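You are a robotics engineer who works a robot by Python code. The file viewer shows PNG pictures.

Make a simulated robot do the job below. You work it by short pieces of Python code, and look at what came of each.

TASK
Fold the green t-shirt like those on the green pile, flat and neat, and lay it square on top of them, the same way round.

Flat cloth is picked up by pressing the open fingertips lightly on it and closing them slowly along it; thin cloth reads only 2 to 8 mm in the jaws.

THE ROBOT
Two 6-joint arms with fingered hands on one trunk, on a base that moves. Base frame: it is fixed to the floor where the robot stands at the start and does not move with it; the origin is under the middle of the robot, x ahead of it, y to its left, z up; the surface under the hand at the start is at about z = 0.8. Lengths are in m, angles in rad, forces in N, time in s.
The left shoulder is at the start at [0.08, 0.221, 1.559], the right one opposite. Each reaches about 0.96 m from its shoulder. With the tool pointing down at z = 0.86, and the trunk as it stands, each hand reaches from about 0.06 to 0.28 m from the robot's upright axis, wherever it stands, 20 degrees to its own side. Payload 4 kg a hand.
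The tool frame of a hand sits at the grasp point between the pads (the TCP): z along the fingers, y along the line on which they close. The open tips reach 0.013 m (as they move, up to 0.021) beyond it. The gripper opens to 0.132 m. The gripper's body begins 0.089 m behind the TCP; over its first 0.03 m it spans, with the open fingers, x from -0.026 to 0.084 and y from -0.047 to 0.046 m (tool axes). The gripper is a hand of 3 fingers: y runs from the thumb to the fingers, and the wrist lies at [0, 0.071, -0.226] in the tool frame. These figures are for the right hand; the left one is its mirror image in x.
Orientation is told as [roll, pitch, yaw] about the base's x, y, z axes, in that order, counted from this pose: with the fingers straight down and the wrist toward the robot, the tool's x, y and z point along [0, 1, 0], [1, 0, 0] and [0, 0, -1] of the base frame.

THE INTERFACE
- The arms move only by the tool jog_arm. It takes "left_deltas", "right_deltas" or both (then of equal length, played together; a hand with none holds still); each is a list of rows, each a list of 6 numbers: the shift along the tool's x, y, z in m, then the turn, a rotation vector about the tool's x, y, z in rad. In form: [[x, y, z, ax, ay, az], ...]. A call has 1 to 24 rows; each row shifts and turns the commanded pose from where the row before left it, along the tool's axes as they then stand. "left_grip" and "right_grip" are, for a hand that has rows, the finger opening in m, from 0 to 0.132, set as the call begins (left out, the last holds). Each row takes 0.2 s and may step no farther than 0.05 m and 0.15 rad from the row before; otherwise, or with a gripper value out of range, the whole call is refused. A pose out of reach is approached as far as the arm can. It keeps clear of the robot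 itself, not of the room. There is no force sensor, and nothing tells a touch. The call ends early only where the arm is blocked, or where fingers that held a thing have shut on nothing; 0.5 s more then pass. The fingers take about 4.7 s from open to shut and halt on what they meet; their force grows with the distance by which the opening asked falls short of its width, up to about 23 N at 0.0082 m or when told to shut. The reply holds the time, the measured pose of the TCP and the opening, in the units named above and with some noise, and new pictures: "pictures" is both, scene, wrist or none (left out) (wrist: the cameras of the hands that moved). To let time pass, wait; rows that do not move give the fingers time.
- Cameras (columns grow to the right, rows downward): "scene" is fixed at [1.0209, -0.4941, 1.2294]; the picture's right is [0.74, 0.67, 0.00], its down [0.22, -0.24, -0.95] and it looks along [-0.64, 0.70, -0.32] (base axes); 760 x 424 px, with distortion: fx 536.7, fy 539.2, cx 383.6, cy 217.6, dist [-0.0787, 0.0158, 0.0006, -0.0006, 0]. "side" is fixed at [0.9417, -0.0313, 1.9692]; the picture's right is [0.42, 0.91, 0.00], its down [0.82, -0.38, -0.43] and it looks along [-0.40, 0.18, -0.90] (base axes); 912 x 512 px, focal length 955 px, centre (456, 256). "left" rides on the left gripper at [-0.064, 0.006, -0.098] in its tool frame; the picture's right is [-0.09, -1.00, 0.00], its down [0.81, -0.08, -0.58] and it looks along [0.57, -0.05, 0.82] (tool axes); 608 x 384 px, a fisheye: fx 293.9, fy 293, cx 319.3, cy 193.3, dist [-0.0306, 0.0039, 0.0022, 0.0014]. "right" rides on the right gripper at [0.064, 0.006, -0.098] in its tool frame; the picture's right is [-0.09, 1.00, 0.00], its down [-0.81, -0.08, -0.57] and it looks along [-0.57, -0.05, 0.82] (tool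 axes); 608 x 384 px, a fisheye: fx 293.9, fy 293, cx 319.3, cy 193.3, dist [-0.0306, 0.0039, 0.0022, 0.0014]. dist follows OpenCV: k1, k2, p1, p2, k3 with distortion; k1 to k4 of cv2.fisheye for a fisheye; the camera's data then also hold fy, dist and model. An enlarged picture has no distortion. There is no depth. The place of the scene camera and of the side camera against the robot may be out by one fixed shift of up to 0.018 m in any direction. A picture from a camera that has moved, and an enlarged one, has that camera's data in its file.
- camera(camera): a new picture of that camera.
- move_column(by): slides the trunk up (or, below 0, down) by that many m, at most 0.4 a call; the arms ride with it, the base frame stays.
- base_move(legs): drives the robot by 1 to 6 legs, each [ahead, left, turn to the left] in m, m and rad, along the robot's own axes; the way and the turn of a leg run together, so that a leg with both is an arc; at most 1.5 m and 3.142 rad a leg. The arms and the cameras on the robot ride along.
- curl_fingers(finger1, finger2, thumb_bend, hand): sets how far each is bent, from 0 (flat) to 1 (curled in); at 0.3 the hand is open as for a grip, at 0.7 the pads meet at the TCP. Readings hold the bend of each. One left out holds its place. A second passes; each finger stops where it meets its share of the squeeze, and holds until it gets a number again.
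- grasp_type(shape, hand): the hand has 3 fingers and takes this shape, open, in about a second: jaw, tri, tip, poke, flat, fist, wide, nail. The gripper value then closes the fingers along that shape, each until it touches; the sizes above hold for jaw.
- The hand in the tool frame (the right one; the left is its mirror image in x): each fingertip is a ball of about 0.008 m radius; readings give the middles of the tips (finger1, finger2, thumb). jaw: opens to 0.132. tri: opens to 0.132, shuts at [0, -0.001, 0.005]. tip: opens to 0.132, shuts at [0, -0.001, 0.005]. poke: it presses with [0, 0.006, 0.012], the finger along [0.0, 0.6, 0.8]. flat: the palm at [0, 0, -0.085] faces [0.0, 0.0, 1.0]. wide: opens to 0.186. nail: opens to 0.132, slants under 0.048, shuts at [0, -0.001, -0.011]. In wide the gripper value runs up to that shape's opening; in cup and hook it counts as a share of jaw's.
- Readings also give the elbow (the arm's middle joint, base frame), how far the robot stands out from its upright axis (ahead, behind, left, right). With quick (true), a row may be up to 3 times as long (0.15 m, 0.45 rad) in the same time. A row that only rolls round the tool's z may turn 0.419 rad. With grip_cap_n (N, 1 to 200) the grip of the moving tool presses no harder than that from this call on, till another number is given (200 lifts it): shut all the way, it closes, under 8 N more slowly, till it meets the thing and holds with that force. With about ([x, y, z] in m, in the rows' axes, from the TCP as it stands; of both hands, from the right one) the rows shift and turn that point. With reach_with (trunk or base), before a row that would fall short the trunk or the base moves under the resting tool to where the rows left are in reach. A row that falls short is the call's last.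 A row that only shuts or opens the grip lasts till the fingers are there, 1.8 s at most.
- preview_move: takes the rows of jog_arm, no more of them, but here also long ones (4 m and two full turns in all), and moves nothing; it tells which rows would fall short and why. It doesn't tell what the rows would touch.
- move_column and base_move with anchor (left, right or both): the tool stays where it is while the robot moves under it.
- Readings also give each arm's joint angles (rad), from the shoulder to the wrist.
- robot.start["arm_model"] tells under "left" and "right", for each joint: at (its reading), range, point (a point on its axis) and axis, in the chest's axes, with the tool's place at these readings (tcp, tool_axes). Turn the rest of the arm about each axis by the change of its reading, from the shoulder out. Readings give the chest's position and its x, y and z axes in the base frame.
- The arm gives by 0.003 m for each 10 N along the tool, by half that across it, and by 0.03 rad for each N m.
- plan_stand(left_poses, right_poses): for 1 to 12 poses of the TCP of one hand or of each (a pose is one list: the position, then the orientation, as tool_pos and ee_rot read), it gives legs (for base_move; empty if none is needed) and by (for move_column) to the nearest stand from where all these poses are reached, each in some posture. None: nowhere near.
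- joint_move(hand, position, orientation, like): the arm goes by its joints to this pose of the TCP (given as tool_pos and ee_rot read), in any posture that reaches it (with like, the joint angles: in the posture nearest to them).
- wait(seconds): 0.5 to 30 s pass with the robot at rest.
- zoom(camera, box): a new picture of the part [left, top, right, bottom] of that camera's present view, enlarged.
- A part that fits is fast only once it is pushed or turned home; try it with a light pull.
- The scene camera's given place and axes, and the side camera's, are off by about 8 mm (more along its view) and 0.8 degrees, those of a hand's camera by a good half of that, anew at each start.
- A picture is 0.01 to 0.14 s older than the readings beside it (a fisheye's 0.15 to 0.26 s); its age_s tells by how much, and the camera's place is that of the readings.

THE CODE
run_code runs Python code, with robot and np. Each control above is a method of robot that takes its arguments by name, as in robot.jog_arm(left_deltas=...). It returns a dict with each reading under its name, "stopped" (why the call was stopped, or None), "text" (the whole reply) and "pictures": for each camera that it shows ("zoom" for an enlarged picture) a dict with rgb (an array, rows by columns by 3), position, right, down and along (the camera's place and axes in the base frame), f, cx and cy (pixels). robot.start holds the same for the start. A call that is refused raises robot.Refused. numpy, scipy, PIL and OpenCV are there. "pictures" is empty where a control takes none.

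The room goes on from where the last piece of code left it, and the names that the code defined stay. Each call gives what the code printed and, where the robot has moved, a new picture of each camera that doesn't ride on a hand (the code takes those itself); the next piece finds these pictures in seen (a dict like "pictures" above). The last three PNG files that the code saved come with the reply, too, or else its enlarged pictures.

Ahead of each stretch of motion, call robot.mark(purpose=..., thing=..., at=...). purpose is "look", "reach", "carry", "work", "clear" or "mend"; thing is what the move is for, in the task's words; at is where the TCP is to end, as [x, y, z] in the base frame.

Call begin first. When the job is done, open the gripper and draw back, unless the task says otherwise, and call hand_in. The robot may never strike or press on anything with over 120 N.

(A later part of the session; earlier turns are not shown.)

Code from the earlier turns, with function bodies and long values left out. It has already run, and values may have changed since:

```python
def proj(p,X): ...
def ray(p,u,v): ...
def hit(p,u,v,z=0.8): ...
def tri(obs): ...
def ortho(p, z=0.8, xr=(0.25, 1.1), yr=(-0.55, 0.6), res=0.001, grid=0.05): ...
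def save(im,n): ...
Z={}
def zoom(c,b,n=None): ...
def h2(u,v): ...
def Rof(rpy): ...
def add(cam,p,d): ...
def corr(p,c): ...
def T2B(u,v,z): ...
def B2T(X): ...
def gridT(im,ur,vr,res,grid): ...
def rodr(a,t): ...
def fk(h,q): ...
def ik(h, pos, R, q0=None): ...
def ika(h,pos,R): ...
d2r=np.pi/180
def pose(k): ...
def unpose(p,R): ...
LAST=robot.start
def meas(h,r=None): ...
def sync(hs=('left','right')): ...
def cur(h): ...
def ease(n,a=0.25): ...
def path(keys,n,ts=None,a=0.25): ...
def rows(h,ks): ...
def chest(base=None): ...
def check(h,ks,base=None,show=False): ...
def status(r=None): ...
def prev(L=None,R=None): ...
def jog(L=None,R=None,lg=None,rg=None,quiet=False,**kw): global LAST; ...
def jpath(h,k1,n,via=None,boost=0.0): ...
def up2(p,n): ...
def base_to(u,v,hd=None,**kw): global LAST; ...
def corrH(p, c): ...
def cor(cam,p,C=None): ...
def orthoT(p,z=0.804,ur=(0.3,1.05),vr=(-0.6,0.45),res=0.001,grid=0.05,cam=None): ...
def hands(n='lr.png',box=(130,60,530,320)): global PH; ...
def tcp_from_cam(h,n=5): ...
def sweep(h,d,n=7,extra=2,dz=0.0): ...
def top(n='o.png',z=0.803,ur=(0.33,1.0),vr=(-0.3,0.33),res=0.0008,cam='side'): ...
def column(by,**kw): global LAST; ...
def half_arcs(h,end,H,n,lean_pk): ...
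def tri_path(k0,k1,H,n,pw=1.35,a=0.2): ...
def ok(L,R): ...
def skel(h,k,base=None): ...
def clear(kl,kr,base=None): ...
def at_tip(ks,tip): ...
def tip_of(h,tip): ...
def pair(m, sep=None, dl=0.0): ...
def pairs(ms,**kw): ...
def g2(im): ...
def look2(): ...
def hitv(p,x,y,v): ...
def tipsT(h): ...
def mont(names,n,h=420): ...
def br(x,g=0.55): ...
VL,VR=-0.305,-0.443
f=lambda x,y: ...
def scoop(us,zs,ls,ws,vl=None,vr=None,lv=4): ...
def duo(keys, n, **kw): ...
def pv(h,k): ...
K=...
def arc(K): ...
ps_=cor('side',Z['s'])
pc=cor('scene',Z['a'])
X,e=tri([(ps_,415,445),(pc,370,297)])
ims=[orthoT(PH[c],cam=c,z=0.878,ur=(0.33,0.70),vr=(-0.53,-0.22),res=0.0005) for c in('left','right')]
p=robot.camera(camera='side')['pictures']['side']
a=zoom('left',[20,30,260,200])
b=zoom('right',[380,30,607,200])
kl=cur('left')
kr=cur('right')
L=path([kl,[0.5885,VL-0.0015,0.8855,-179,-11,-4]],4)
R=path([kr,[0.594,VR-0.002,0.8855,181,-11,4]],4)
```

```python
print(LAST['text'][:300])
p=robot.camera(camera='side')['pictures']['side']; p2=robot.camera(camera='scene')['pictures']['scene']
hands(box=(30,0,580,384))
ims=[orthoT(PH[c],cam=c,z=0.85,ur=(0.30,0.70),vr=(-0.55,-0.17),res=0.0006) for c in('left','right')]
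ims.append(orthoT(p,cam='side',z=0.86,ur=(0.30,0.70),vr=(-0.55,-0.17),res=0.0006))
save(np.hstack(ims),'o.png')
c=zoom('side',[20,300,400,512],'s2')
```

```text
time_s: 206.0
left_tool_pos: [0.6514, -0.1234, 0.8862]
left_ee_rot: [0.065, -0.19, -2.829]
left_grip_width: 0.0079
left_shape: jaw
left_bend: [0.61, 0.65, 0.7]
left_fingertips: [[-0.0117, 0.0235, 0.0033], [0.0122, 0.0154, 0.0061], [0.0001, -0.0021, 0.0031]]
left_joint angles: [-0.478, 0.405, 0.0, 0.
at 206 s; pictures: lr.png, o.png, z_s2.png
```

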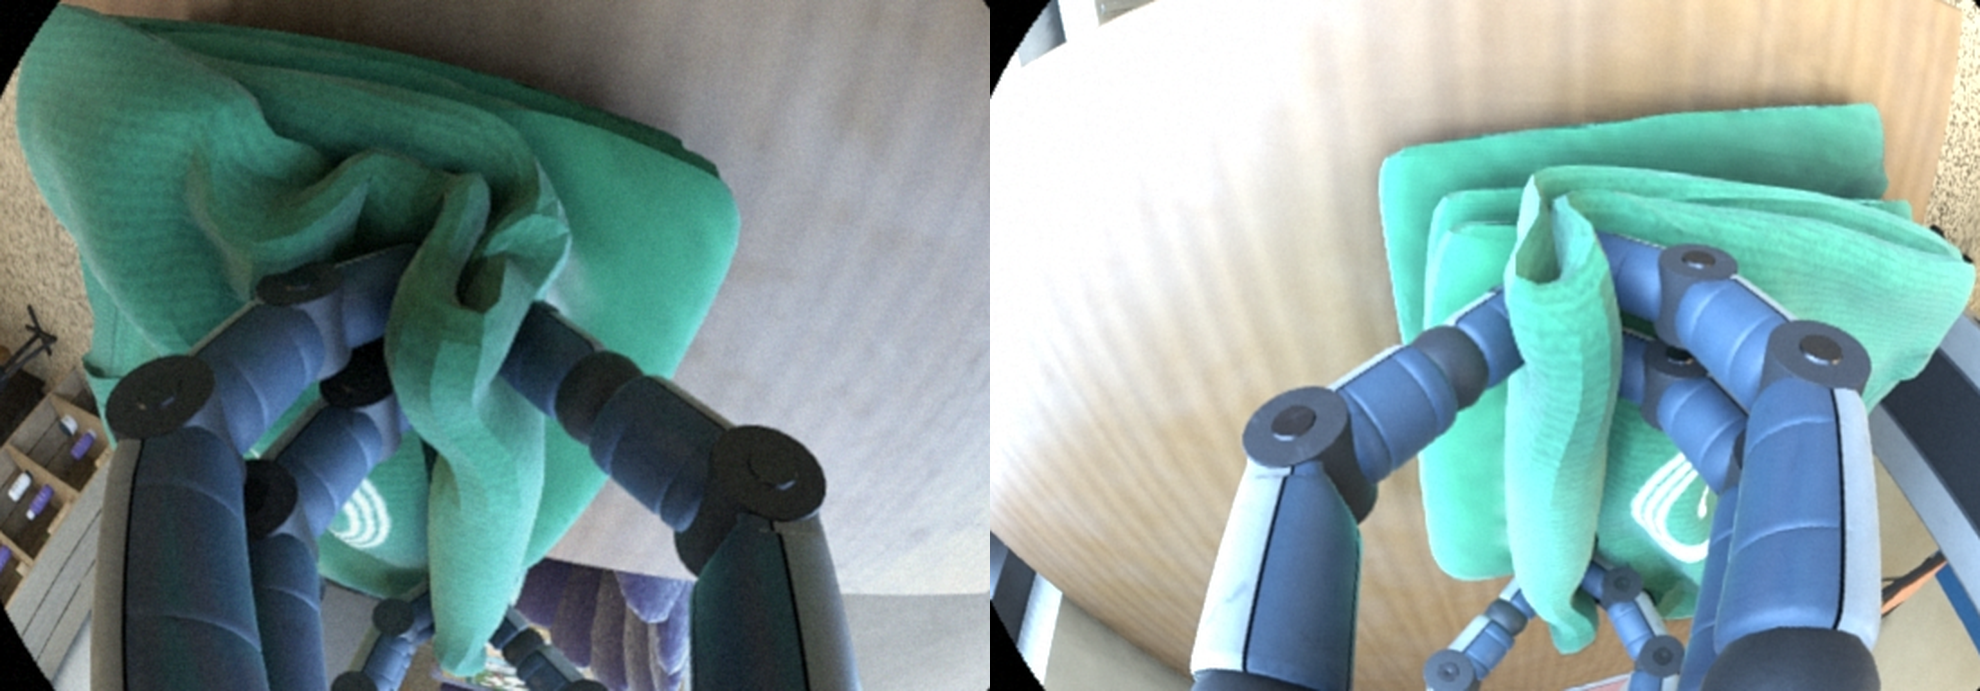

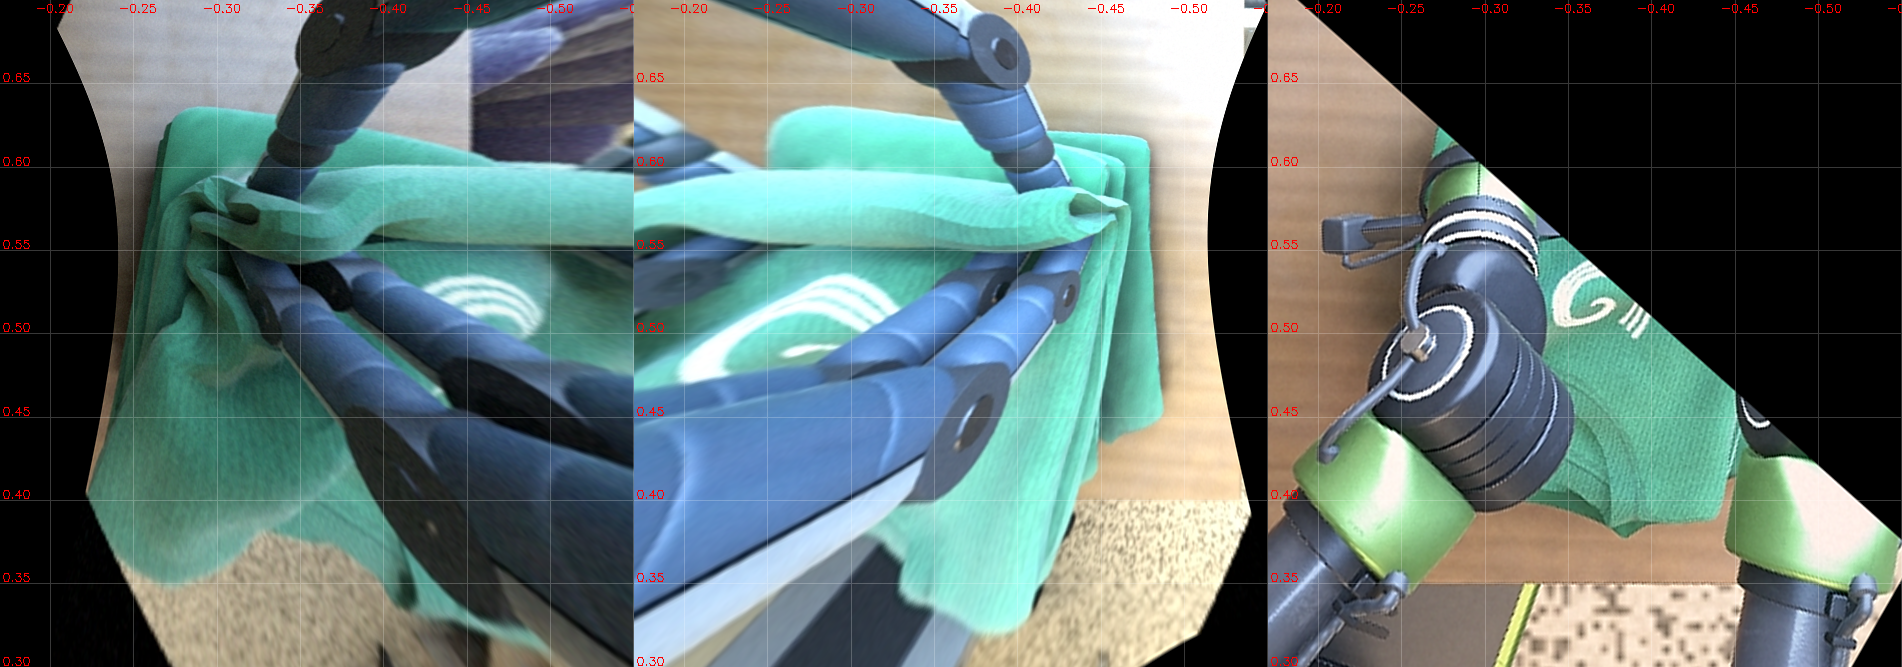

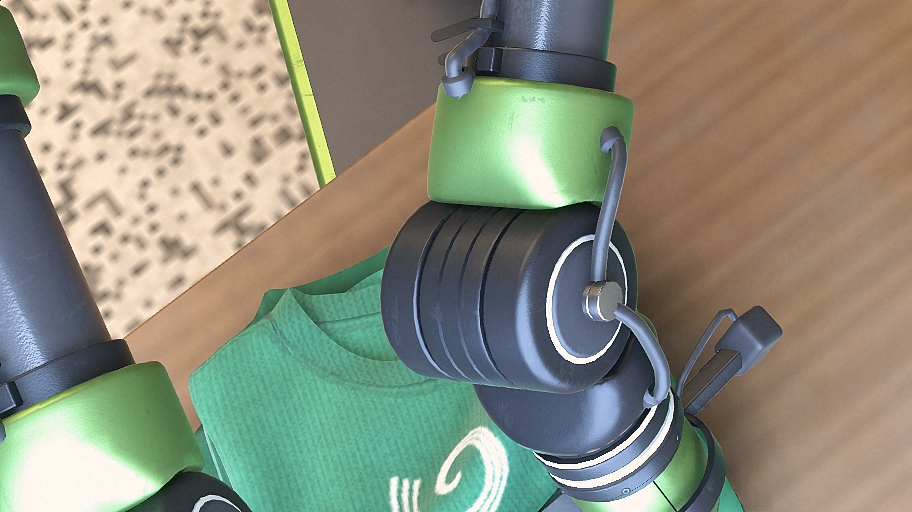

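```python
ps_=cor('side',Z['s'])
t0=B2T(hit(ps_,107,290,0.853)); t1=B2T(hit(ps_,207,201,0.853)); print('pile collar tip R',t0.round(4),t1.round(4))
pl=cor('left',PH['left']); pr=cor('right',PH['right'])
def moved(p,h,k):
    p1,R1=meas(h); p0,R0_=pose(k); M=R0_@R1.T; q=dict(p)
    q['position']=p0+M@(p['position']-p1)
    for n in('right','down','along'): q[n]=M@p[n]
    return q
pl0=moved(pl,'left',[0.5846,-0.3039,0.8911,179.9,-10,-3.9]); pr0=moved(pr,'right',[0.5845,-0.4434,0.8904,-180,-10.1,3.8])
f=lambda x,y:(x/1.8+30,y/1.8)
A0=[t0,B2T(hit(pl0,*f(665,190),0.853)),B2T(hit(pr0,*f(1380-990,222),0.853))]
A1=[t1,B2T(hit(pl,*f(727,197),0.853)),B2T(hit(pr,*f(1452-990,236),0.853))]
A0=np.array(A0)[:,:2]; A1=np.array(A1)[:,:2]; print(A0.round(4),A1.round(4))
c0,c1=A0.mean(0),A1.mean(0); H=(A0-c0).T@(A1-c1); ang=np.arctan2(H[0,1]-H[1,0],H[0,0]+H[1,1]); print('turn',ang/d2r)
R2=np.array([[np.cos(ang),-np.sin(ang)],[np.sin(ang),np.cos(ang)]])
PT=lambda x:(R2@(np.array(x[:2])-c0)+c1)
print('resid',(np.array([PT(a) for a in A0])-A1).round(4),'centre',PT([0.5,-0.374]).round(4))
print('bottom corner R',B2T(hit(pr0,*f(1366-990,175),0.812)).round(4),B2T(hit(pr,*f(1383-990,162),0.812)).round(4))
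X,e=tri([(ps_,238,199),(cor('scene',Z['a']),180,240)]); print('packet tipR',B2T(X).round(4),e,'would be',PT([0.373,-0.42]).round(4))
print('hands to',PT([0.5885,VL-0.0015]).round(4),PT([0.592,VR-0.002]).round(4))
```

```text
pile collar tip R [ 0.3784 -0.4292  0.853 ] [ 0.3747 -0.3843  0.853 ]
[[ 0.3784 -0.4292]
 [ 0.6132 -0.2781]
 [ 0.6119 -0.4578]] [[ 0.3747 -0.3843]
 [ 0.6296 -0.2761]
 [ 0.6012 -0.4528]]
turn -9.573256510236272
resid [[-0.0002 -0.0011]
 [ 0.0016  0.0007]
 [-0.0013  0.0004]] centre [ 0.5035 -0.3512]
bottom corner R [ 0.6182 -0.459   0.812 ] [ 0.6189 -0.4648  0.812 ]
packet tipR [ 0.3946 -0.373   0.8787] [array([4.2, 1.6]), array([-3. , -0.9])] would be [ 0.3706 -0.3754]
hands to [ 0.602  -0.2993] [ 0.5824 -0.4365]
at 206 s; pictures: none, as the robot has not moved
```

```python
AN=ang/d2r
def duoP(keys,n,a=0.25,ts=None,f=None,yr=0.5):
    # keys: u,z,lean,lv,dv,share (share 0: table axes, 1: axes of the shifted top shirt)
    K=np.array(keys,float); ms=path(K,n,ts=arc(K) if ts is None else ts,a=a); L=[];R=[]
    for u,z,l,lv,dv,s in ms:
        for out,v,yw,sg,k in((L,VL,-180,-1,1),(R,VR,180,1,yr)):
            x=np.array([u,v+dv]); x=x+(PT(x)-x)*s; A=AN*s*d2r
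            out.append([x[0],x[1],z,yw+AN*s*k,l*np.cos(A)-sg*lv*np.sin(A),sg*lv*np.cos(A)+l*np.sin(A)])
    return np.array(L),np.array(R)
L,R=duoP([[0.5912,0.8855,-11,4,-0.0018,0],[0.585,0.96,-9,4.5,-0.002,0.4],[0.54,1.045,-3,5,-0.004,0.8],[0.46,1.10,2,6,-0.007,1],[0.362,1.10,3,6,-0.008,1]],17,a=0.3)
print(L[[0,-1]].round(3),R[[0,-1]].round(3),min(clear(x,y) for x,y in zip(L,R)))
K2=[[0.362,1.10,3,6,-0.008,1],[0.370,1.057,-3,5.5,-0.008,1],[0.432,1.014,-10,5,-0.006,1],[0.505,0.96,-13,4.5,-0.003,1],[0.555,0.915,-12,4,-0.001,1],[0.587,0.891,-10,4,0,1]]
L2,R2_=duoP(K2,17); print(check('left',L2),check('right',R2_))
if ok(L,R):
    robot.mark(purpose='mend',thing='green t-shirt: hang it straight again after the pile shifted',at=[float(x) for x in T2B(*((L[-1,:3]+R[-1,:3])/2))])
    jog(L,R); hands(box=(30,0,580,384)); c=zoom('scene',[40,200,440,424],'a'); c=zoom('side',[70,360,340,512],'s')
```

```text
[[   0.592   -0.307    0.89  -180.236  -10.964   -3.986]
 [   0.378   -0.268    1.1   -189.573    1.96    -6.415]] [[  0.591  -0.445   0.89  179.882 -10.931   4.076]
 [  0.355  -0.404   1.1   175.213   3.956   5.418]] (0.047, 2, 2)
[0.42, 0.44, 0.47, 0.5, 0.53, 0.56, 0.6, 0.64, 0.67, 0.65, 0.64, 0.63, 0.63, 0.63, 0.6, 0.51, 0.48] [0.11, 0.1, 0.09, 0.08, 0.05, 0.03, 0.02, 0.02, 0.01, 0.01, 0.01, 0.02, 0.02, 0.03, 0.05, 0.05, 0.06]
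left_deltas 17 step 0.0295 0.039 min margin 0.41
right_deltas 17 step 0.0308 0.036 min margin 0.02
every row is in reach
t 210.4 stopped None base [ 0.067 -0.097] -19.8 cz 1.5746
  left [ 0.3763 -0.2672  1.1003] [170.6   2.1  -6.6] err mm [-1.3  0.9  0.3] w 0.0079 tips [[0.0235, 0.0033], [0.0154, 0.0061], [-0.0021, 0.0031]] q [-0.963, -0.105, 0.0, 2.152, -0.63, -1.588, -2.121]
  right [ 0.3533 -0.4037  1.1003] [175.3   4.    5.6] err mm [-1.4  0.4  0.3] w 0.011 tips [[0.0233, 0.0039], [0.0218, 0.0043], [0.0016, 0.001]] q [0.047, -0.396, 0.0, 2.391, 0.302, -1.29, 2.887]
at 211 s; pictures: scene, side, lr.png, z_a.png, z_s.png
```

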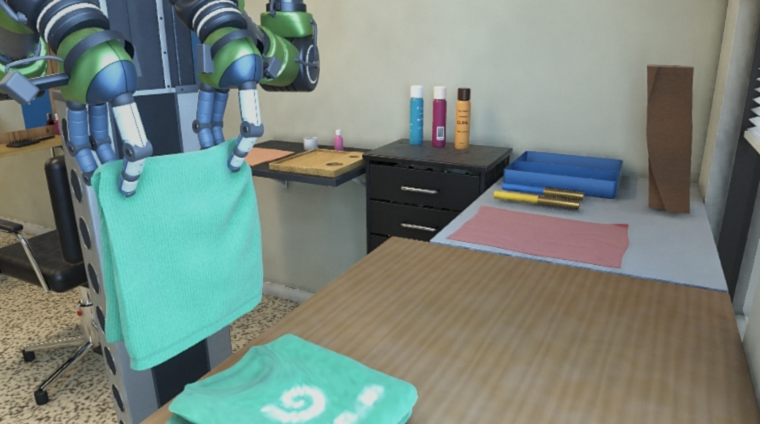

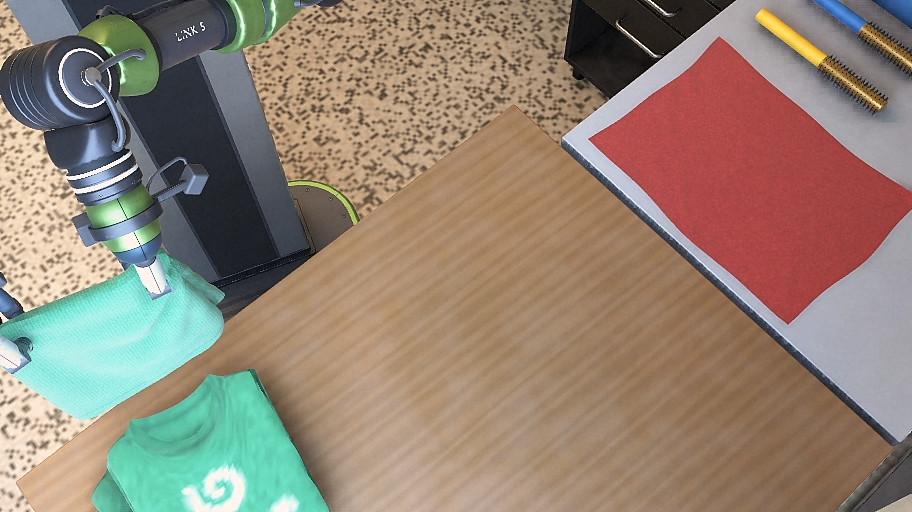

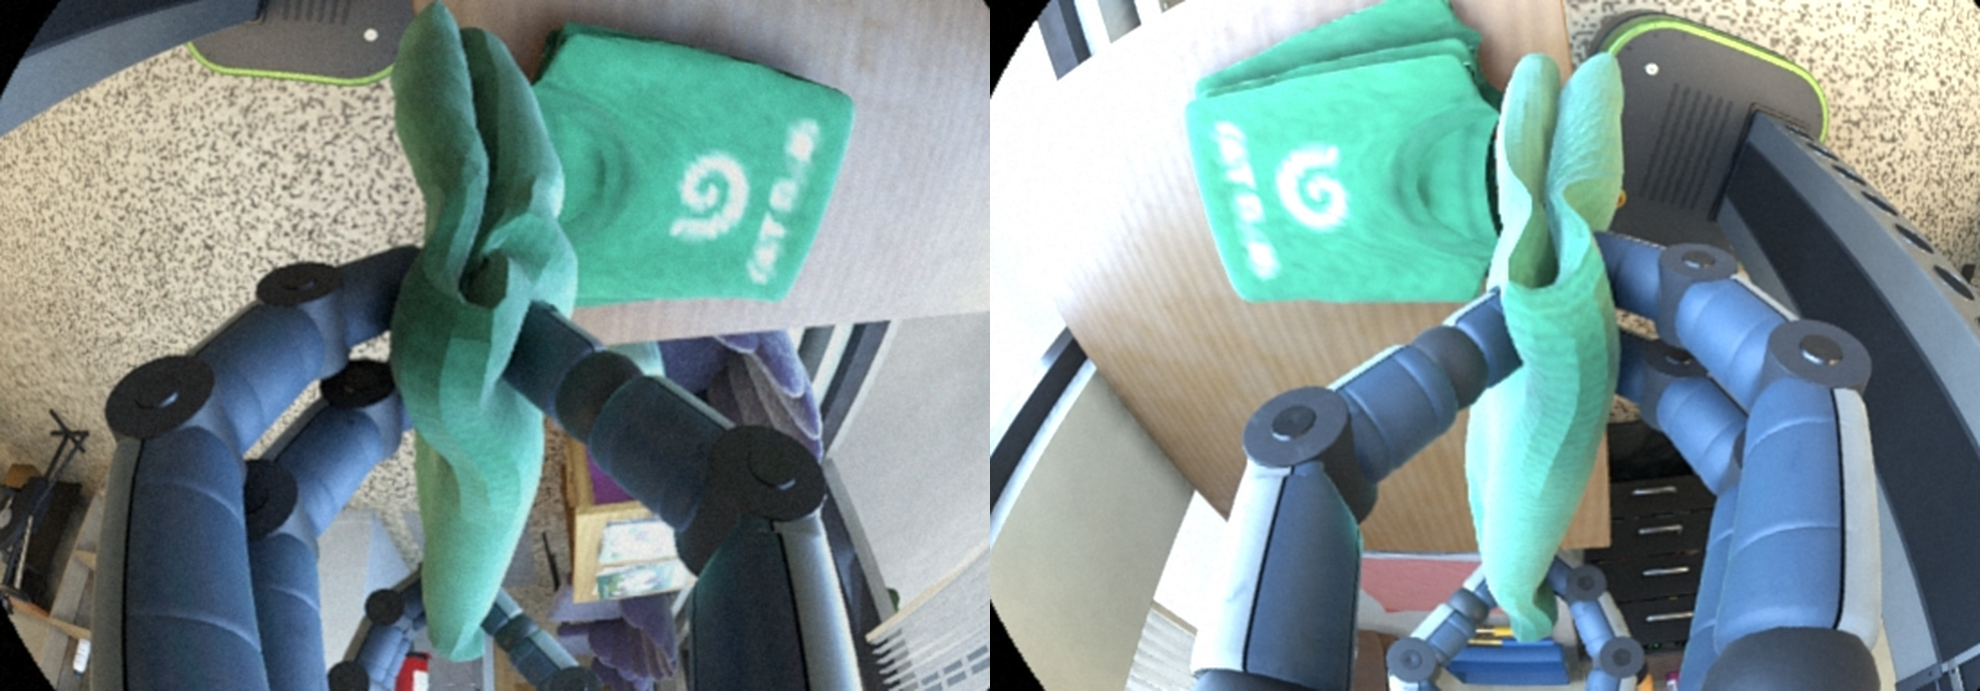

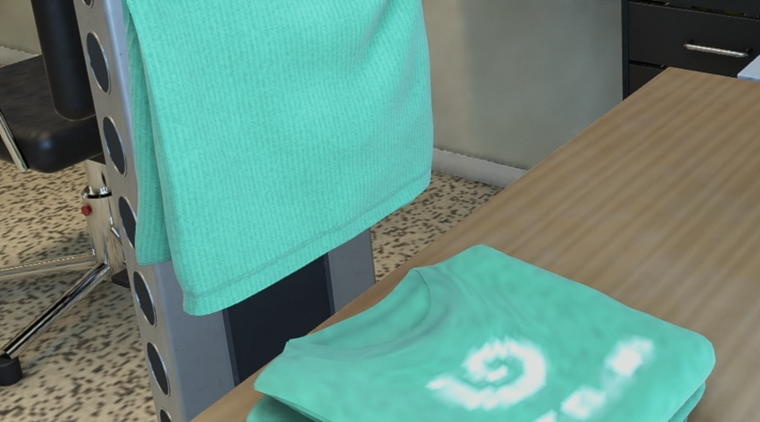

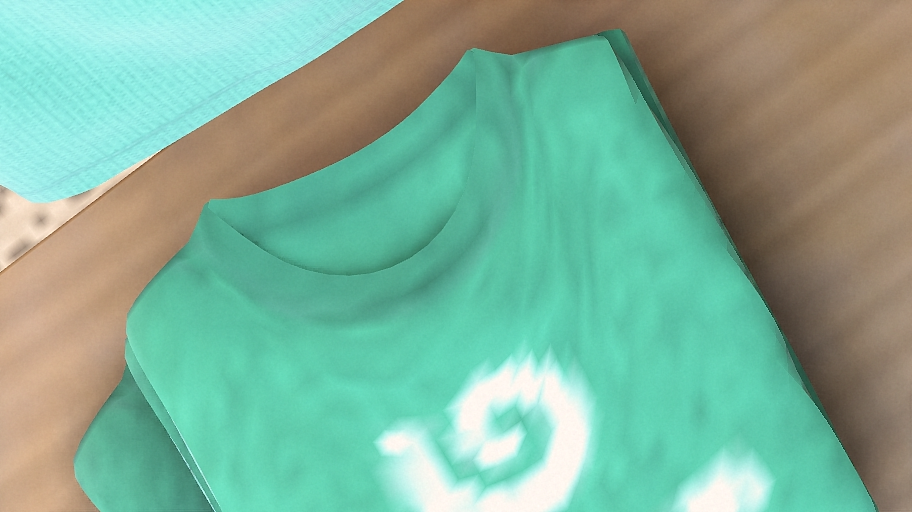

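```python
c=zoom('side',[120,230,280,380],'b')
a=zoom('left',[215,0,355,140]); b=zoom('right',[280,5,420,145])
save(np.hstack([br(a['rgb'],0.6),g2(b['rgb'])]),'a.png')
ps_=cor('side',robot.camera(camera='side')['pictures']['side']); pc=cor('scene',robot.camera(camera='scene')['pictures']['scene'])
PI=lambda x: R2.T@(np.array(x[:2])-c1)+c0
for nm,s_,c_ in [('hemL',(222,337),(261,301)),('hemR',(80,419),(137,370))]:
    X,e=tri([(ps_,*s_),(pc,*c_)]); X=B2T(X); print(nm,X.round(3),PI(X).round(3),e)
pl=cor('left',PH['left']); X,e=tri([(ps_,225,296),(pl,*f(438,2))]); X=B2T(X); print('shoulderL',X.round(3),PI(X).round(3),e)
```

```text
hemL [ 0.382 -0.241  0.901] [ 0.362 -0.286] [array([-0.6, -0.2]), array([0.5, 0.1])]
hemR [ 0.351 -0.427  0.892] [ 0.362 -0.474] [array([-0.9, -0.2]), array([1. , 0.2])]
shoulderL [ 0.352 -0.208  0.922] [ 0.327 -0.258] [array([ 0.6, -0.2]), array([-0.2,  0.8])]
at 211 s; pictures: z_b.png, a.png
```

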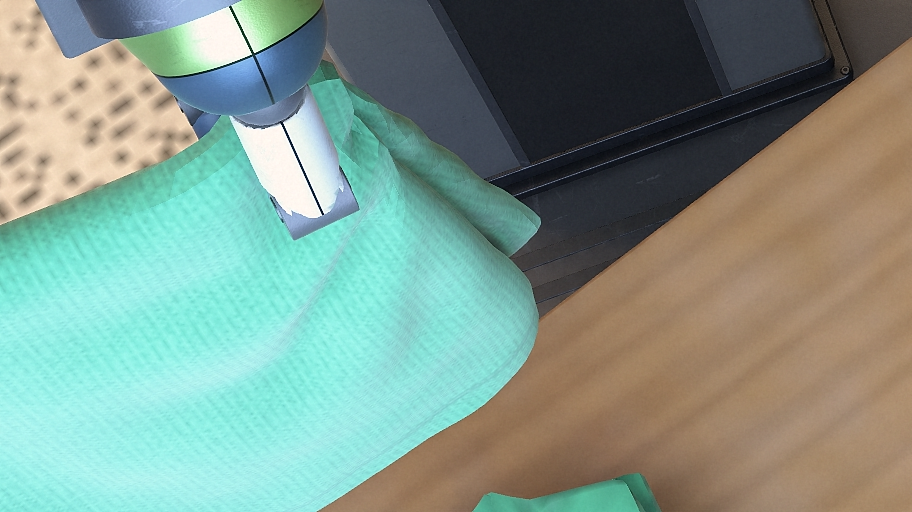

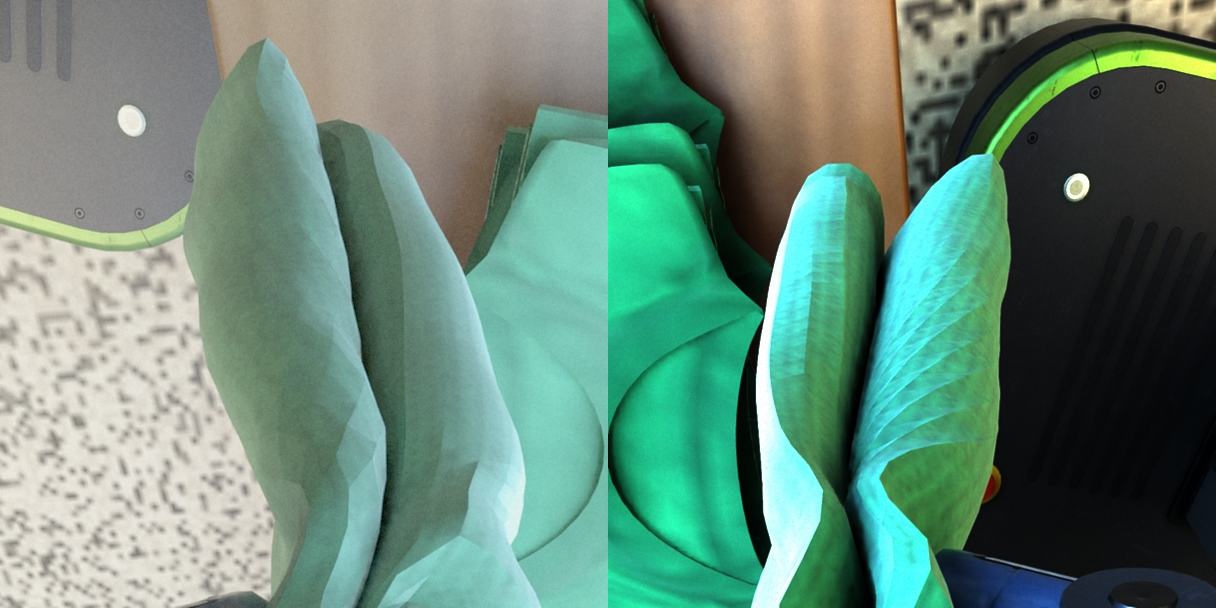

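```python
pr=cor('right',PH['right']); br_=cor('right',b); za=cor('scene',Z['a'])
X,e=tri([(za,139,264),(br_,990-608,153)]); X=B2T(X); print('shoulderR',X.round(3),PI(X).round(3),e)
X,e=tri([(za,187,314),(br_,835-608,163)]); X=B2T(X); print('hemR',X.round(3),PI(X).round(3),e)
X,e=tri([(cor('side',Z['b']),541,220),(cor('left',a),266,38)]); X=B2T(X); print('shoulderL',X.round(3),PI(X).round(3),e)
zs=cor('side',Z['s'])
for nm,xy in dict(tipL=(473,48),tipR=(208,201),shL=(600,36),shR=(127,322)).items():
    X=B2T(hit(zs,*xy,0.854)); print('pile',nm,X.round(3),PI(X).round(3))
```

```text
shoulderR [ 0.305 -0.428  0.916] [ 0.317 -0.483] [array([-1.4,  0.5]), array([-1.4,  3.8])]
hemR [ 0.344 -0.429  0.892] [ 0.355 -0.477] [array([-0.8,  0.3]), array([-0.5,  2. ])]
shoulderL [ 0.352 -0.207  0.925] [ 0.327 -0.257] [array([ 2.4, -0.9]), array([-0.4,  5.1])]
pile tipL [ 0.392 -0.279  0.854] [ 0.378 -0.321]
pile tipR [ 0.375 -0.384  0.854] [ 0.379 -0.428]
pile shL [ 0.419 -0.241  0.854] [ 0.399 -0.279]
pile shR [ 0.394 -0.43   0.854] [ 0.405 -0.47 ]
at 211 s; pictures: none, as the robot has not moved
```

```python
K2=[[0.362,1.10,3,6,-0.008,1],[0.370,1.055,-3,5.5,-0.008,1],[0.432,1.014,-10,5,-0.007,1],[0.505,0.96,-13,4.5,-0.004,1],[0.555,0.915,-12,4,-0.002,1],[0.587,0.891,-10,4,-0.001,1]]
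L,R=duoP(K2,17); R[:,3]+=np.linspace(0.3,2.2,17)
if ok(L,R):
    robot.mark(purpose='carry',thing='folded green t-shirt onto the green pile',at=[float(x) for x in T2B(*((L[-1,:3]+R[-1,:3])/2))])
    jog(L,R); print(tipsT('left'),tipsT('right')); hands(box=(30,0,580,384)); c=zoom('scene',[130,290,450,424],'a'); c=zoom('side',[70,360,340,512],'s')
```

```text
left_deltas 17 step 0.0255 0.044 min margin 0.43
right_deltas 17 step 0.0255 0.044 min margin 0.04
every row is in reach
t 215.3 stopped None base [ 0.067 -0.097] -19.8 cz 1.5746
  left [ 0.5986 -0.2983  0.8914] [170.4 -10.5  -2.4] err mm [-2.   0.3  0.4] w 0.0079 tips [[0.0235, 0.0033], [0.0154, 0.0061], [-0.0021, 0.0031]] q [-0.442, 0.387, 0.0, 0.955, -0.323, -0.894, -2.346]
  right [ 0.5757 -0.4344  0.8918] [177.4  -9.3   5.5] err mm [-2.   0.2  0.8] w 0.011 tips [[0.0233, 0.0039], [0.0218, 0.0043], [0.0016, 0.001]] q [-0.106, 0.34, 0.0, 1.023, 0.22, -0.86, 2.885]
[[ 0.5771 -0.283   0.8914]
 [ 0.5807 -0.308   0.8889]
 [ 0.6001 -0.2988  0.888 ]] [[ 0.5514 -0.4443  0.8908]
 [ 0.5543 -0.4208  0.8922]
 [ 0.574  -0.4341  0.8911]]
at 219 s; pictures: scene, side, lr.png, z_a.png, z_s.png
```

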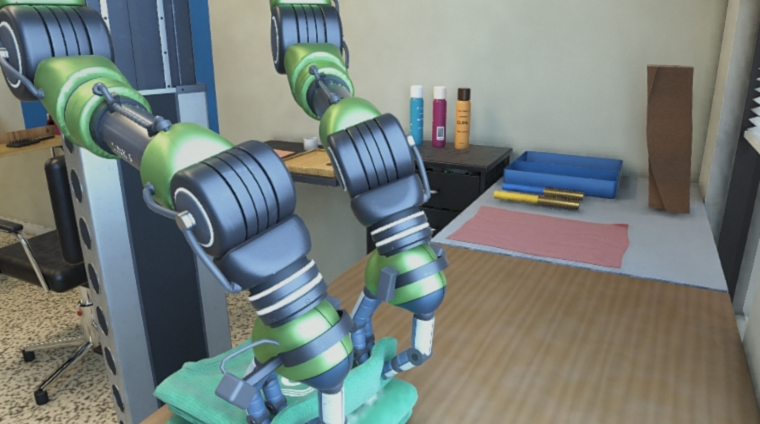

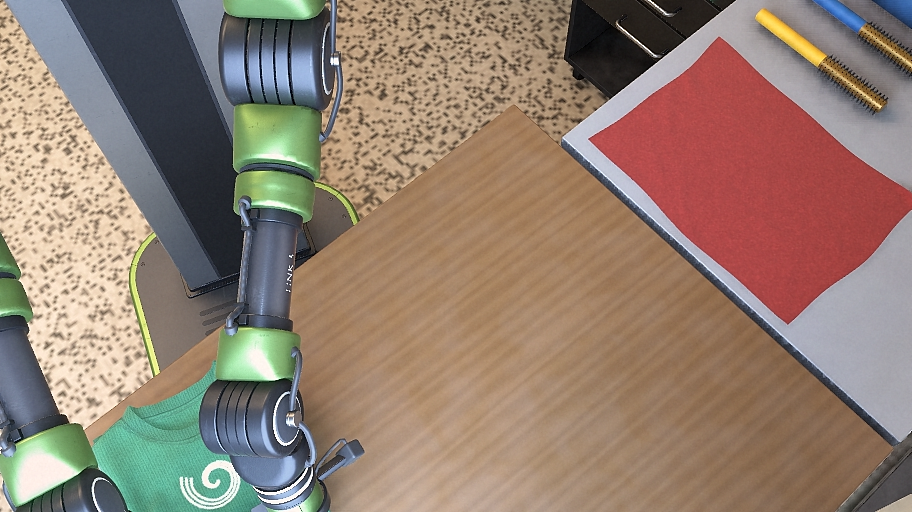

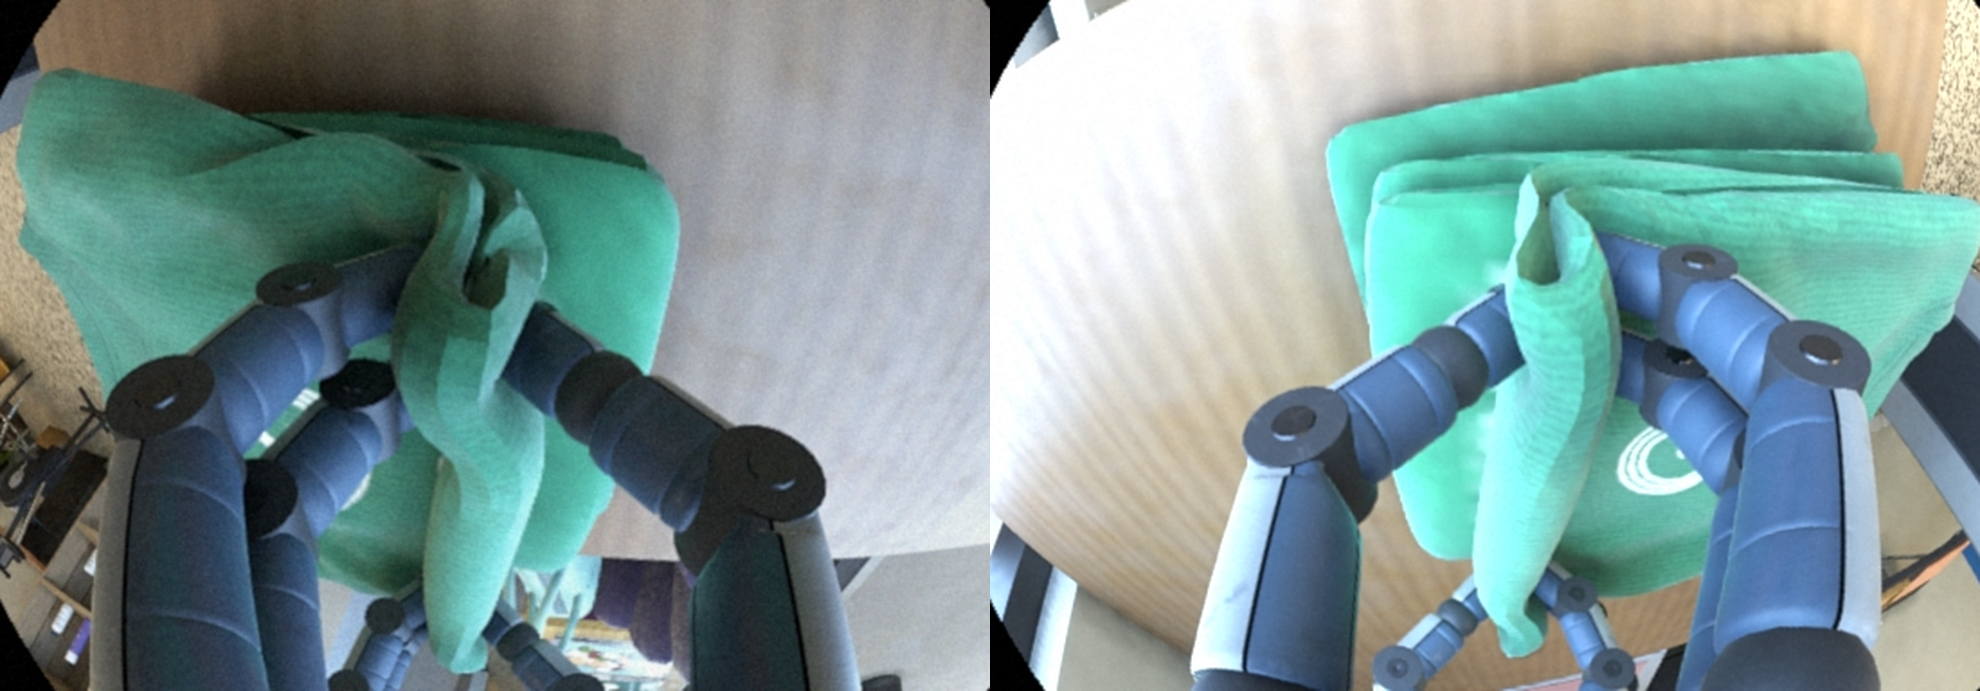

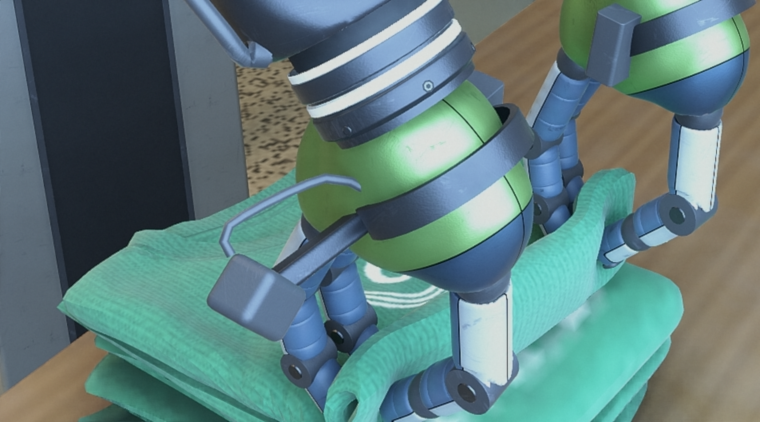

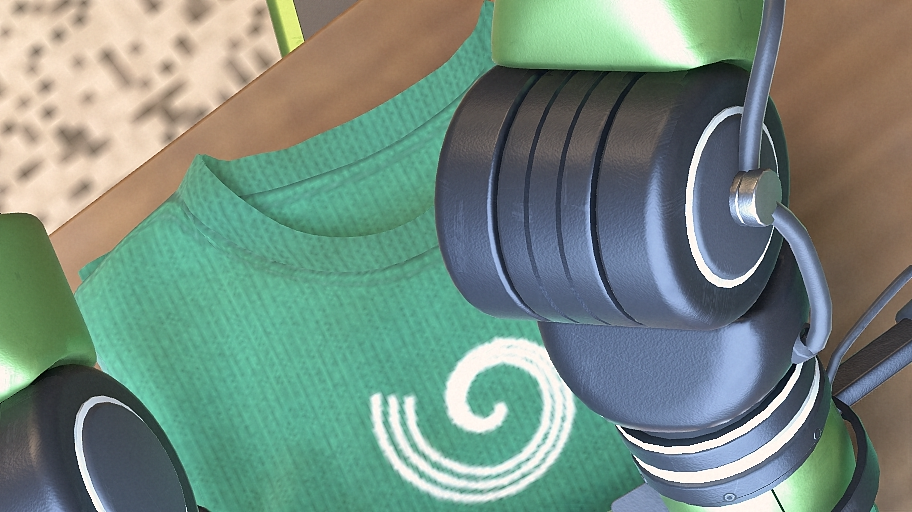

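```python
zs=cor('side',Z['s']); za=cor('scene',Z['a'])
for nm,s_,c_ in [('tipR',(198,154),(136,232)),('shR',(76,300),(62,302)),('hemR',(82,270),(58,310))]:
    X,e=tri([(zs,*s_),(za,*c_)]); X=B2T(X); print(nm,X.round(3),PI(X).round(3),e)
X=B2T(hit(zs,487,2,0.884)); print('tipL',PI(X).round(3))
X=B2T(hit(zs,497,410,0.886)); print('spiral',PI(X).round(3))
c=zoom('side',[80,395,150,465],'b'); c=zoom('scene',[145,370,235,424],'c')
a=zoom('left',[30,10,270,200]); b=zoom('right',[380,30,607,200])
save(np.hstack([br(a['rgb'],0.6),g2(b['rgb'])]),'a.png')
```

```text
tipR [ 0.369 -0.375  0.877] [ 0.371 -0.42 ] [array([0.1, 0.1]), array([ 0. , -0.1])]
shR [ 0.386 -0.436  0.881] [ 0.399 -0.477] [array([-1.5, -0.3]), array([1.2, 0.2])]
hemR [ 0.373 -0.43   0.868] [ 0.385 -0.473] [array([0.3, 0.2]), array([-0.1, -0.1])]
tipL [ 0.378 -0.307]
spiral [ 0.514 -0.369]
at 225 s; pictures: z_b.png, z_c.png, a.png
```

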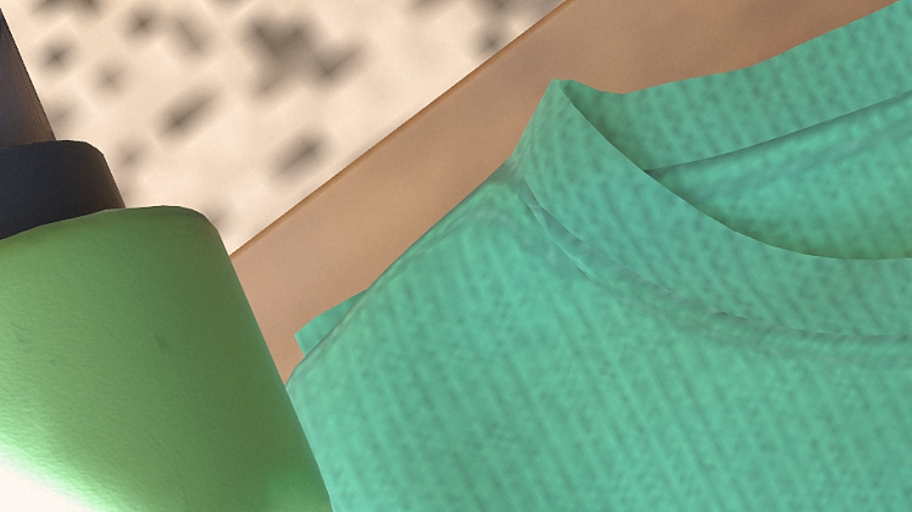

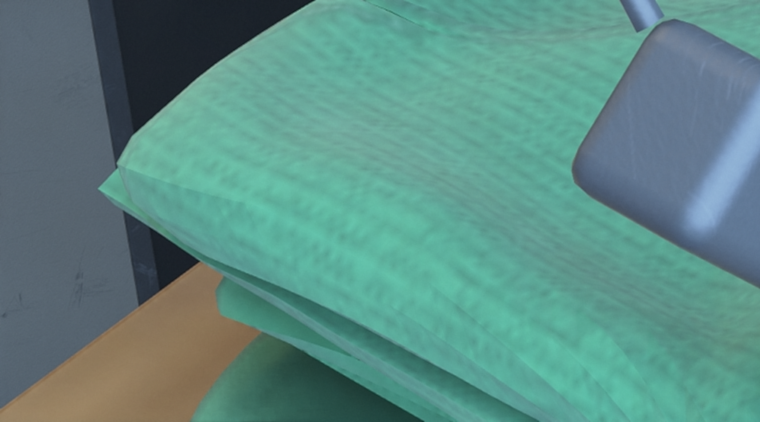

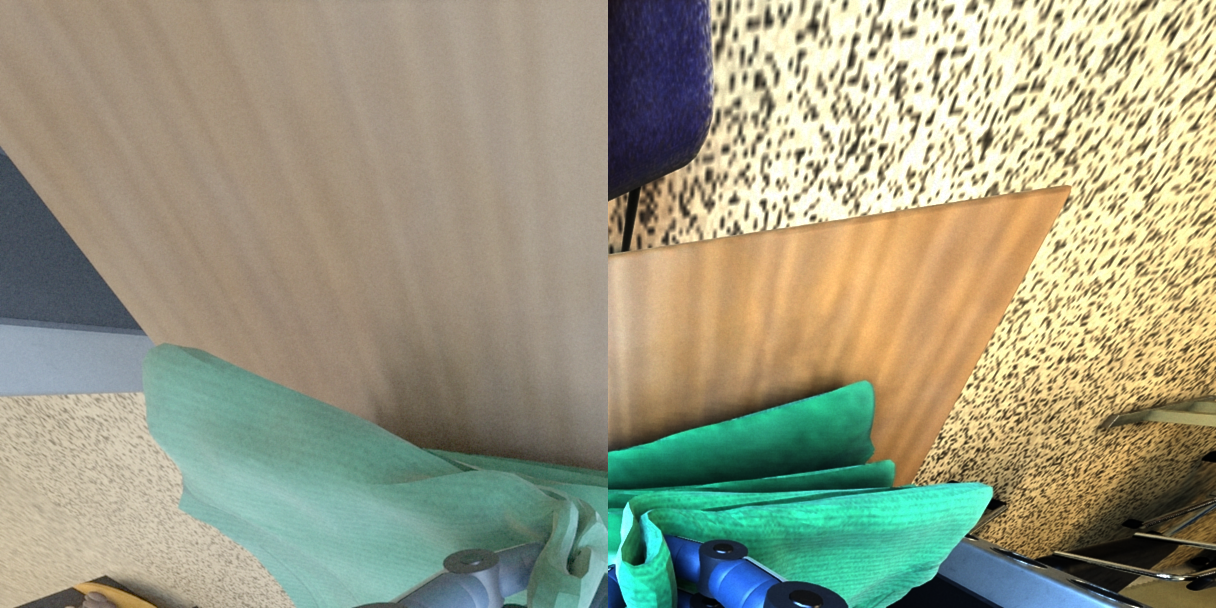

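```python
kl=cur('left'); kr=cur('right'); kl[3]=kl[3]%360-360; kr[3]%=360
dirP=np.array([np.cos(ang),np.sin(ang),0,0,0,0]); ln=np.array([0,0,0,0,np.cos(ang),np.sin(ang)])
up=np.array([0,0,1,0,0,0.])
L=path([kl,kl+0.008*dirP-4*ln-0.002*up,kl+0.021*dirP-7*ln-0.004*up],10,a=0.15)
R=path([kr,kr+0.010*dirP-4*ln-0.002*up,kr+0.024*dirP-7*ln-0.004*up],10,a=0.15)
if ok(L,R):
    robot.mark(purpose='clear',thing='let the fold of the green t-shirt down on the pile',at=[float(x) for x in T2B(*((L[-1,:3]+R[-1,:3])/2))])
    jog(L,R,lg=0.066,rg=0.066,grip_cap_n=200); print(tipsT('left'),tipsT('right')); hands(box=(30,0,580,384)); c=zoom('scene',[130,290,450,424],'a'); c=zoom('side',[70,360,340,512],'s')
```

```text
left_deltas 10 step 0.0039 0.014 min margin 0.14
right_deltas 10 step 0.0041 0.014 min margin 0.11
every row is in reach
t 231.1 stopped None base [ 0.067 -0.097] -19.8 cz 1.5746
  left [ 0.6199 -0.3021  0.8874] [170.6 -17.2  -1.3] err mm [-1.4  0.   0.4] w 0.0656 tips [[0.0406, 0.0053], [0.0411, 0.0048], [-0.0424, 0.004]] q [-0.389, 0.567, 0.0, 0.651, -0.22, -0.85, -2.426]
  right [ 0.6002 -0.4386  0.8871] [177.5 -16.    6.7] err mm [-1.1  0.   0.1] w 0.0658 tips [[0.0411, 0.0047], [0.0418, 0.0055], [-0.0422, 0.0036]] q [-0.113, 0.562, 0.0, 0.658, 0.209, -0.831, 2.894]
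[[ 0.582  -0.2836  0.8934]
 [ 0.5779 -0.3074  0.8957]
 [ 0.6586 -0.3099  0.8712]] [[ 0.5587 -0.4481  0.893 ]
 [ 0.5596 -0.4243  0.8948]
 [ 0.6397 -0.4395  0.8718]]
at 231 s; pictures: scene, side, lr.png, z_a.png, z_s.png
```

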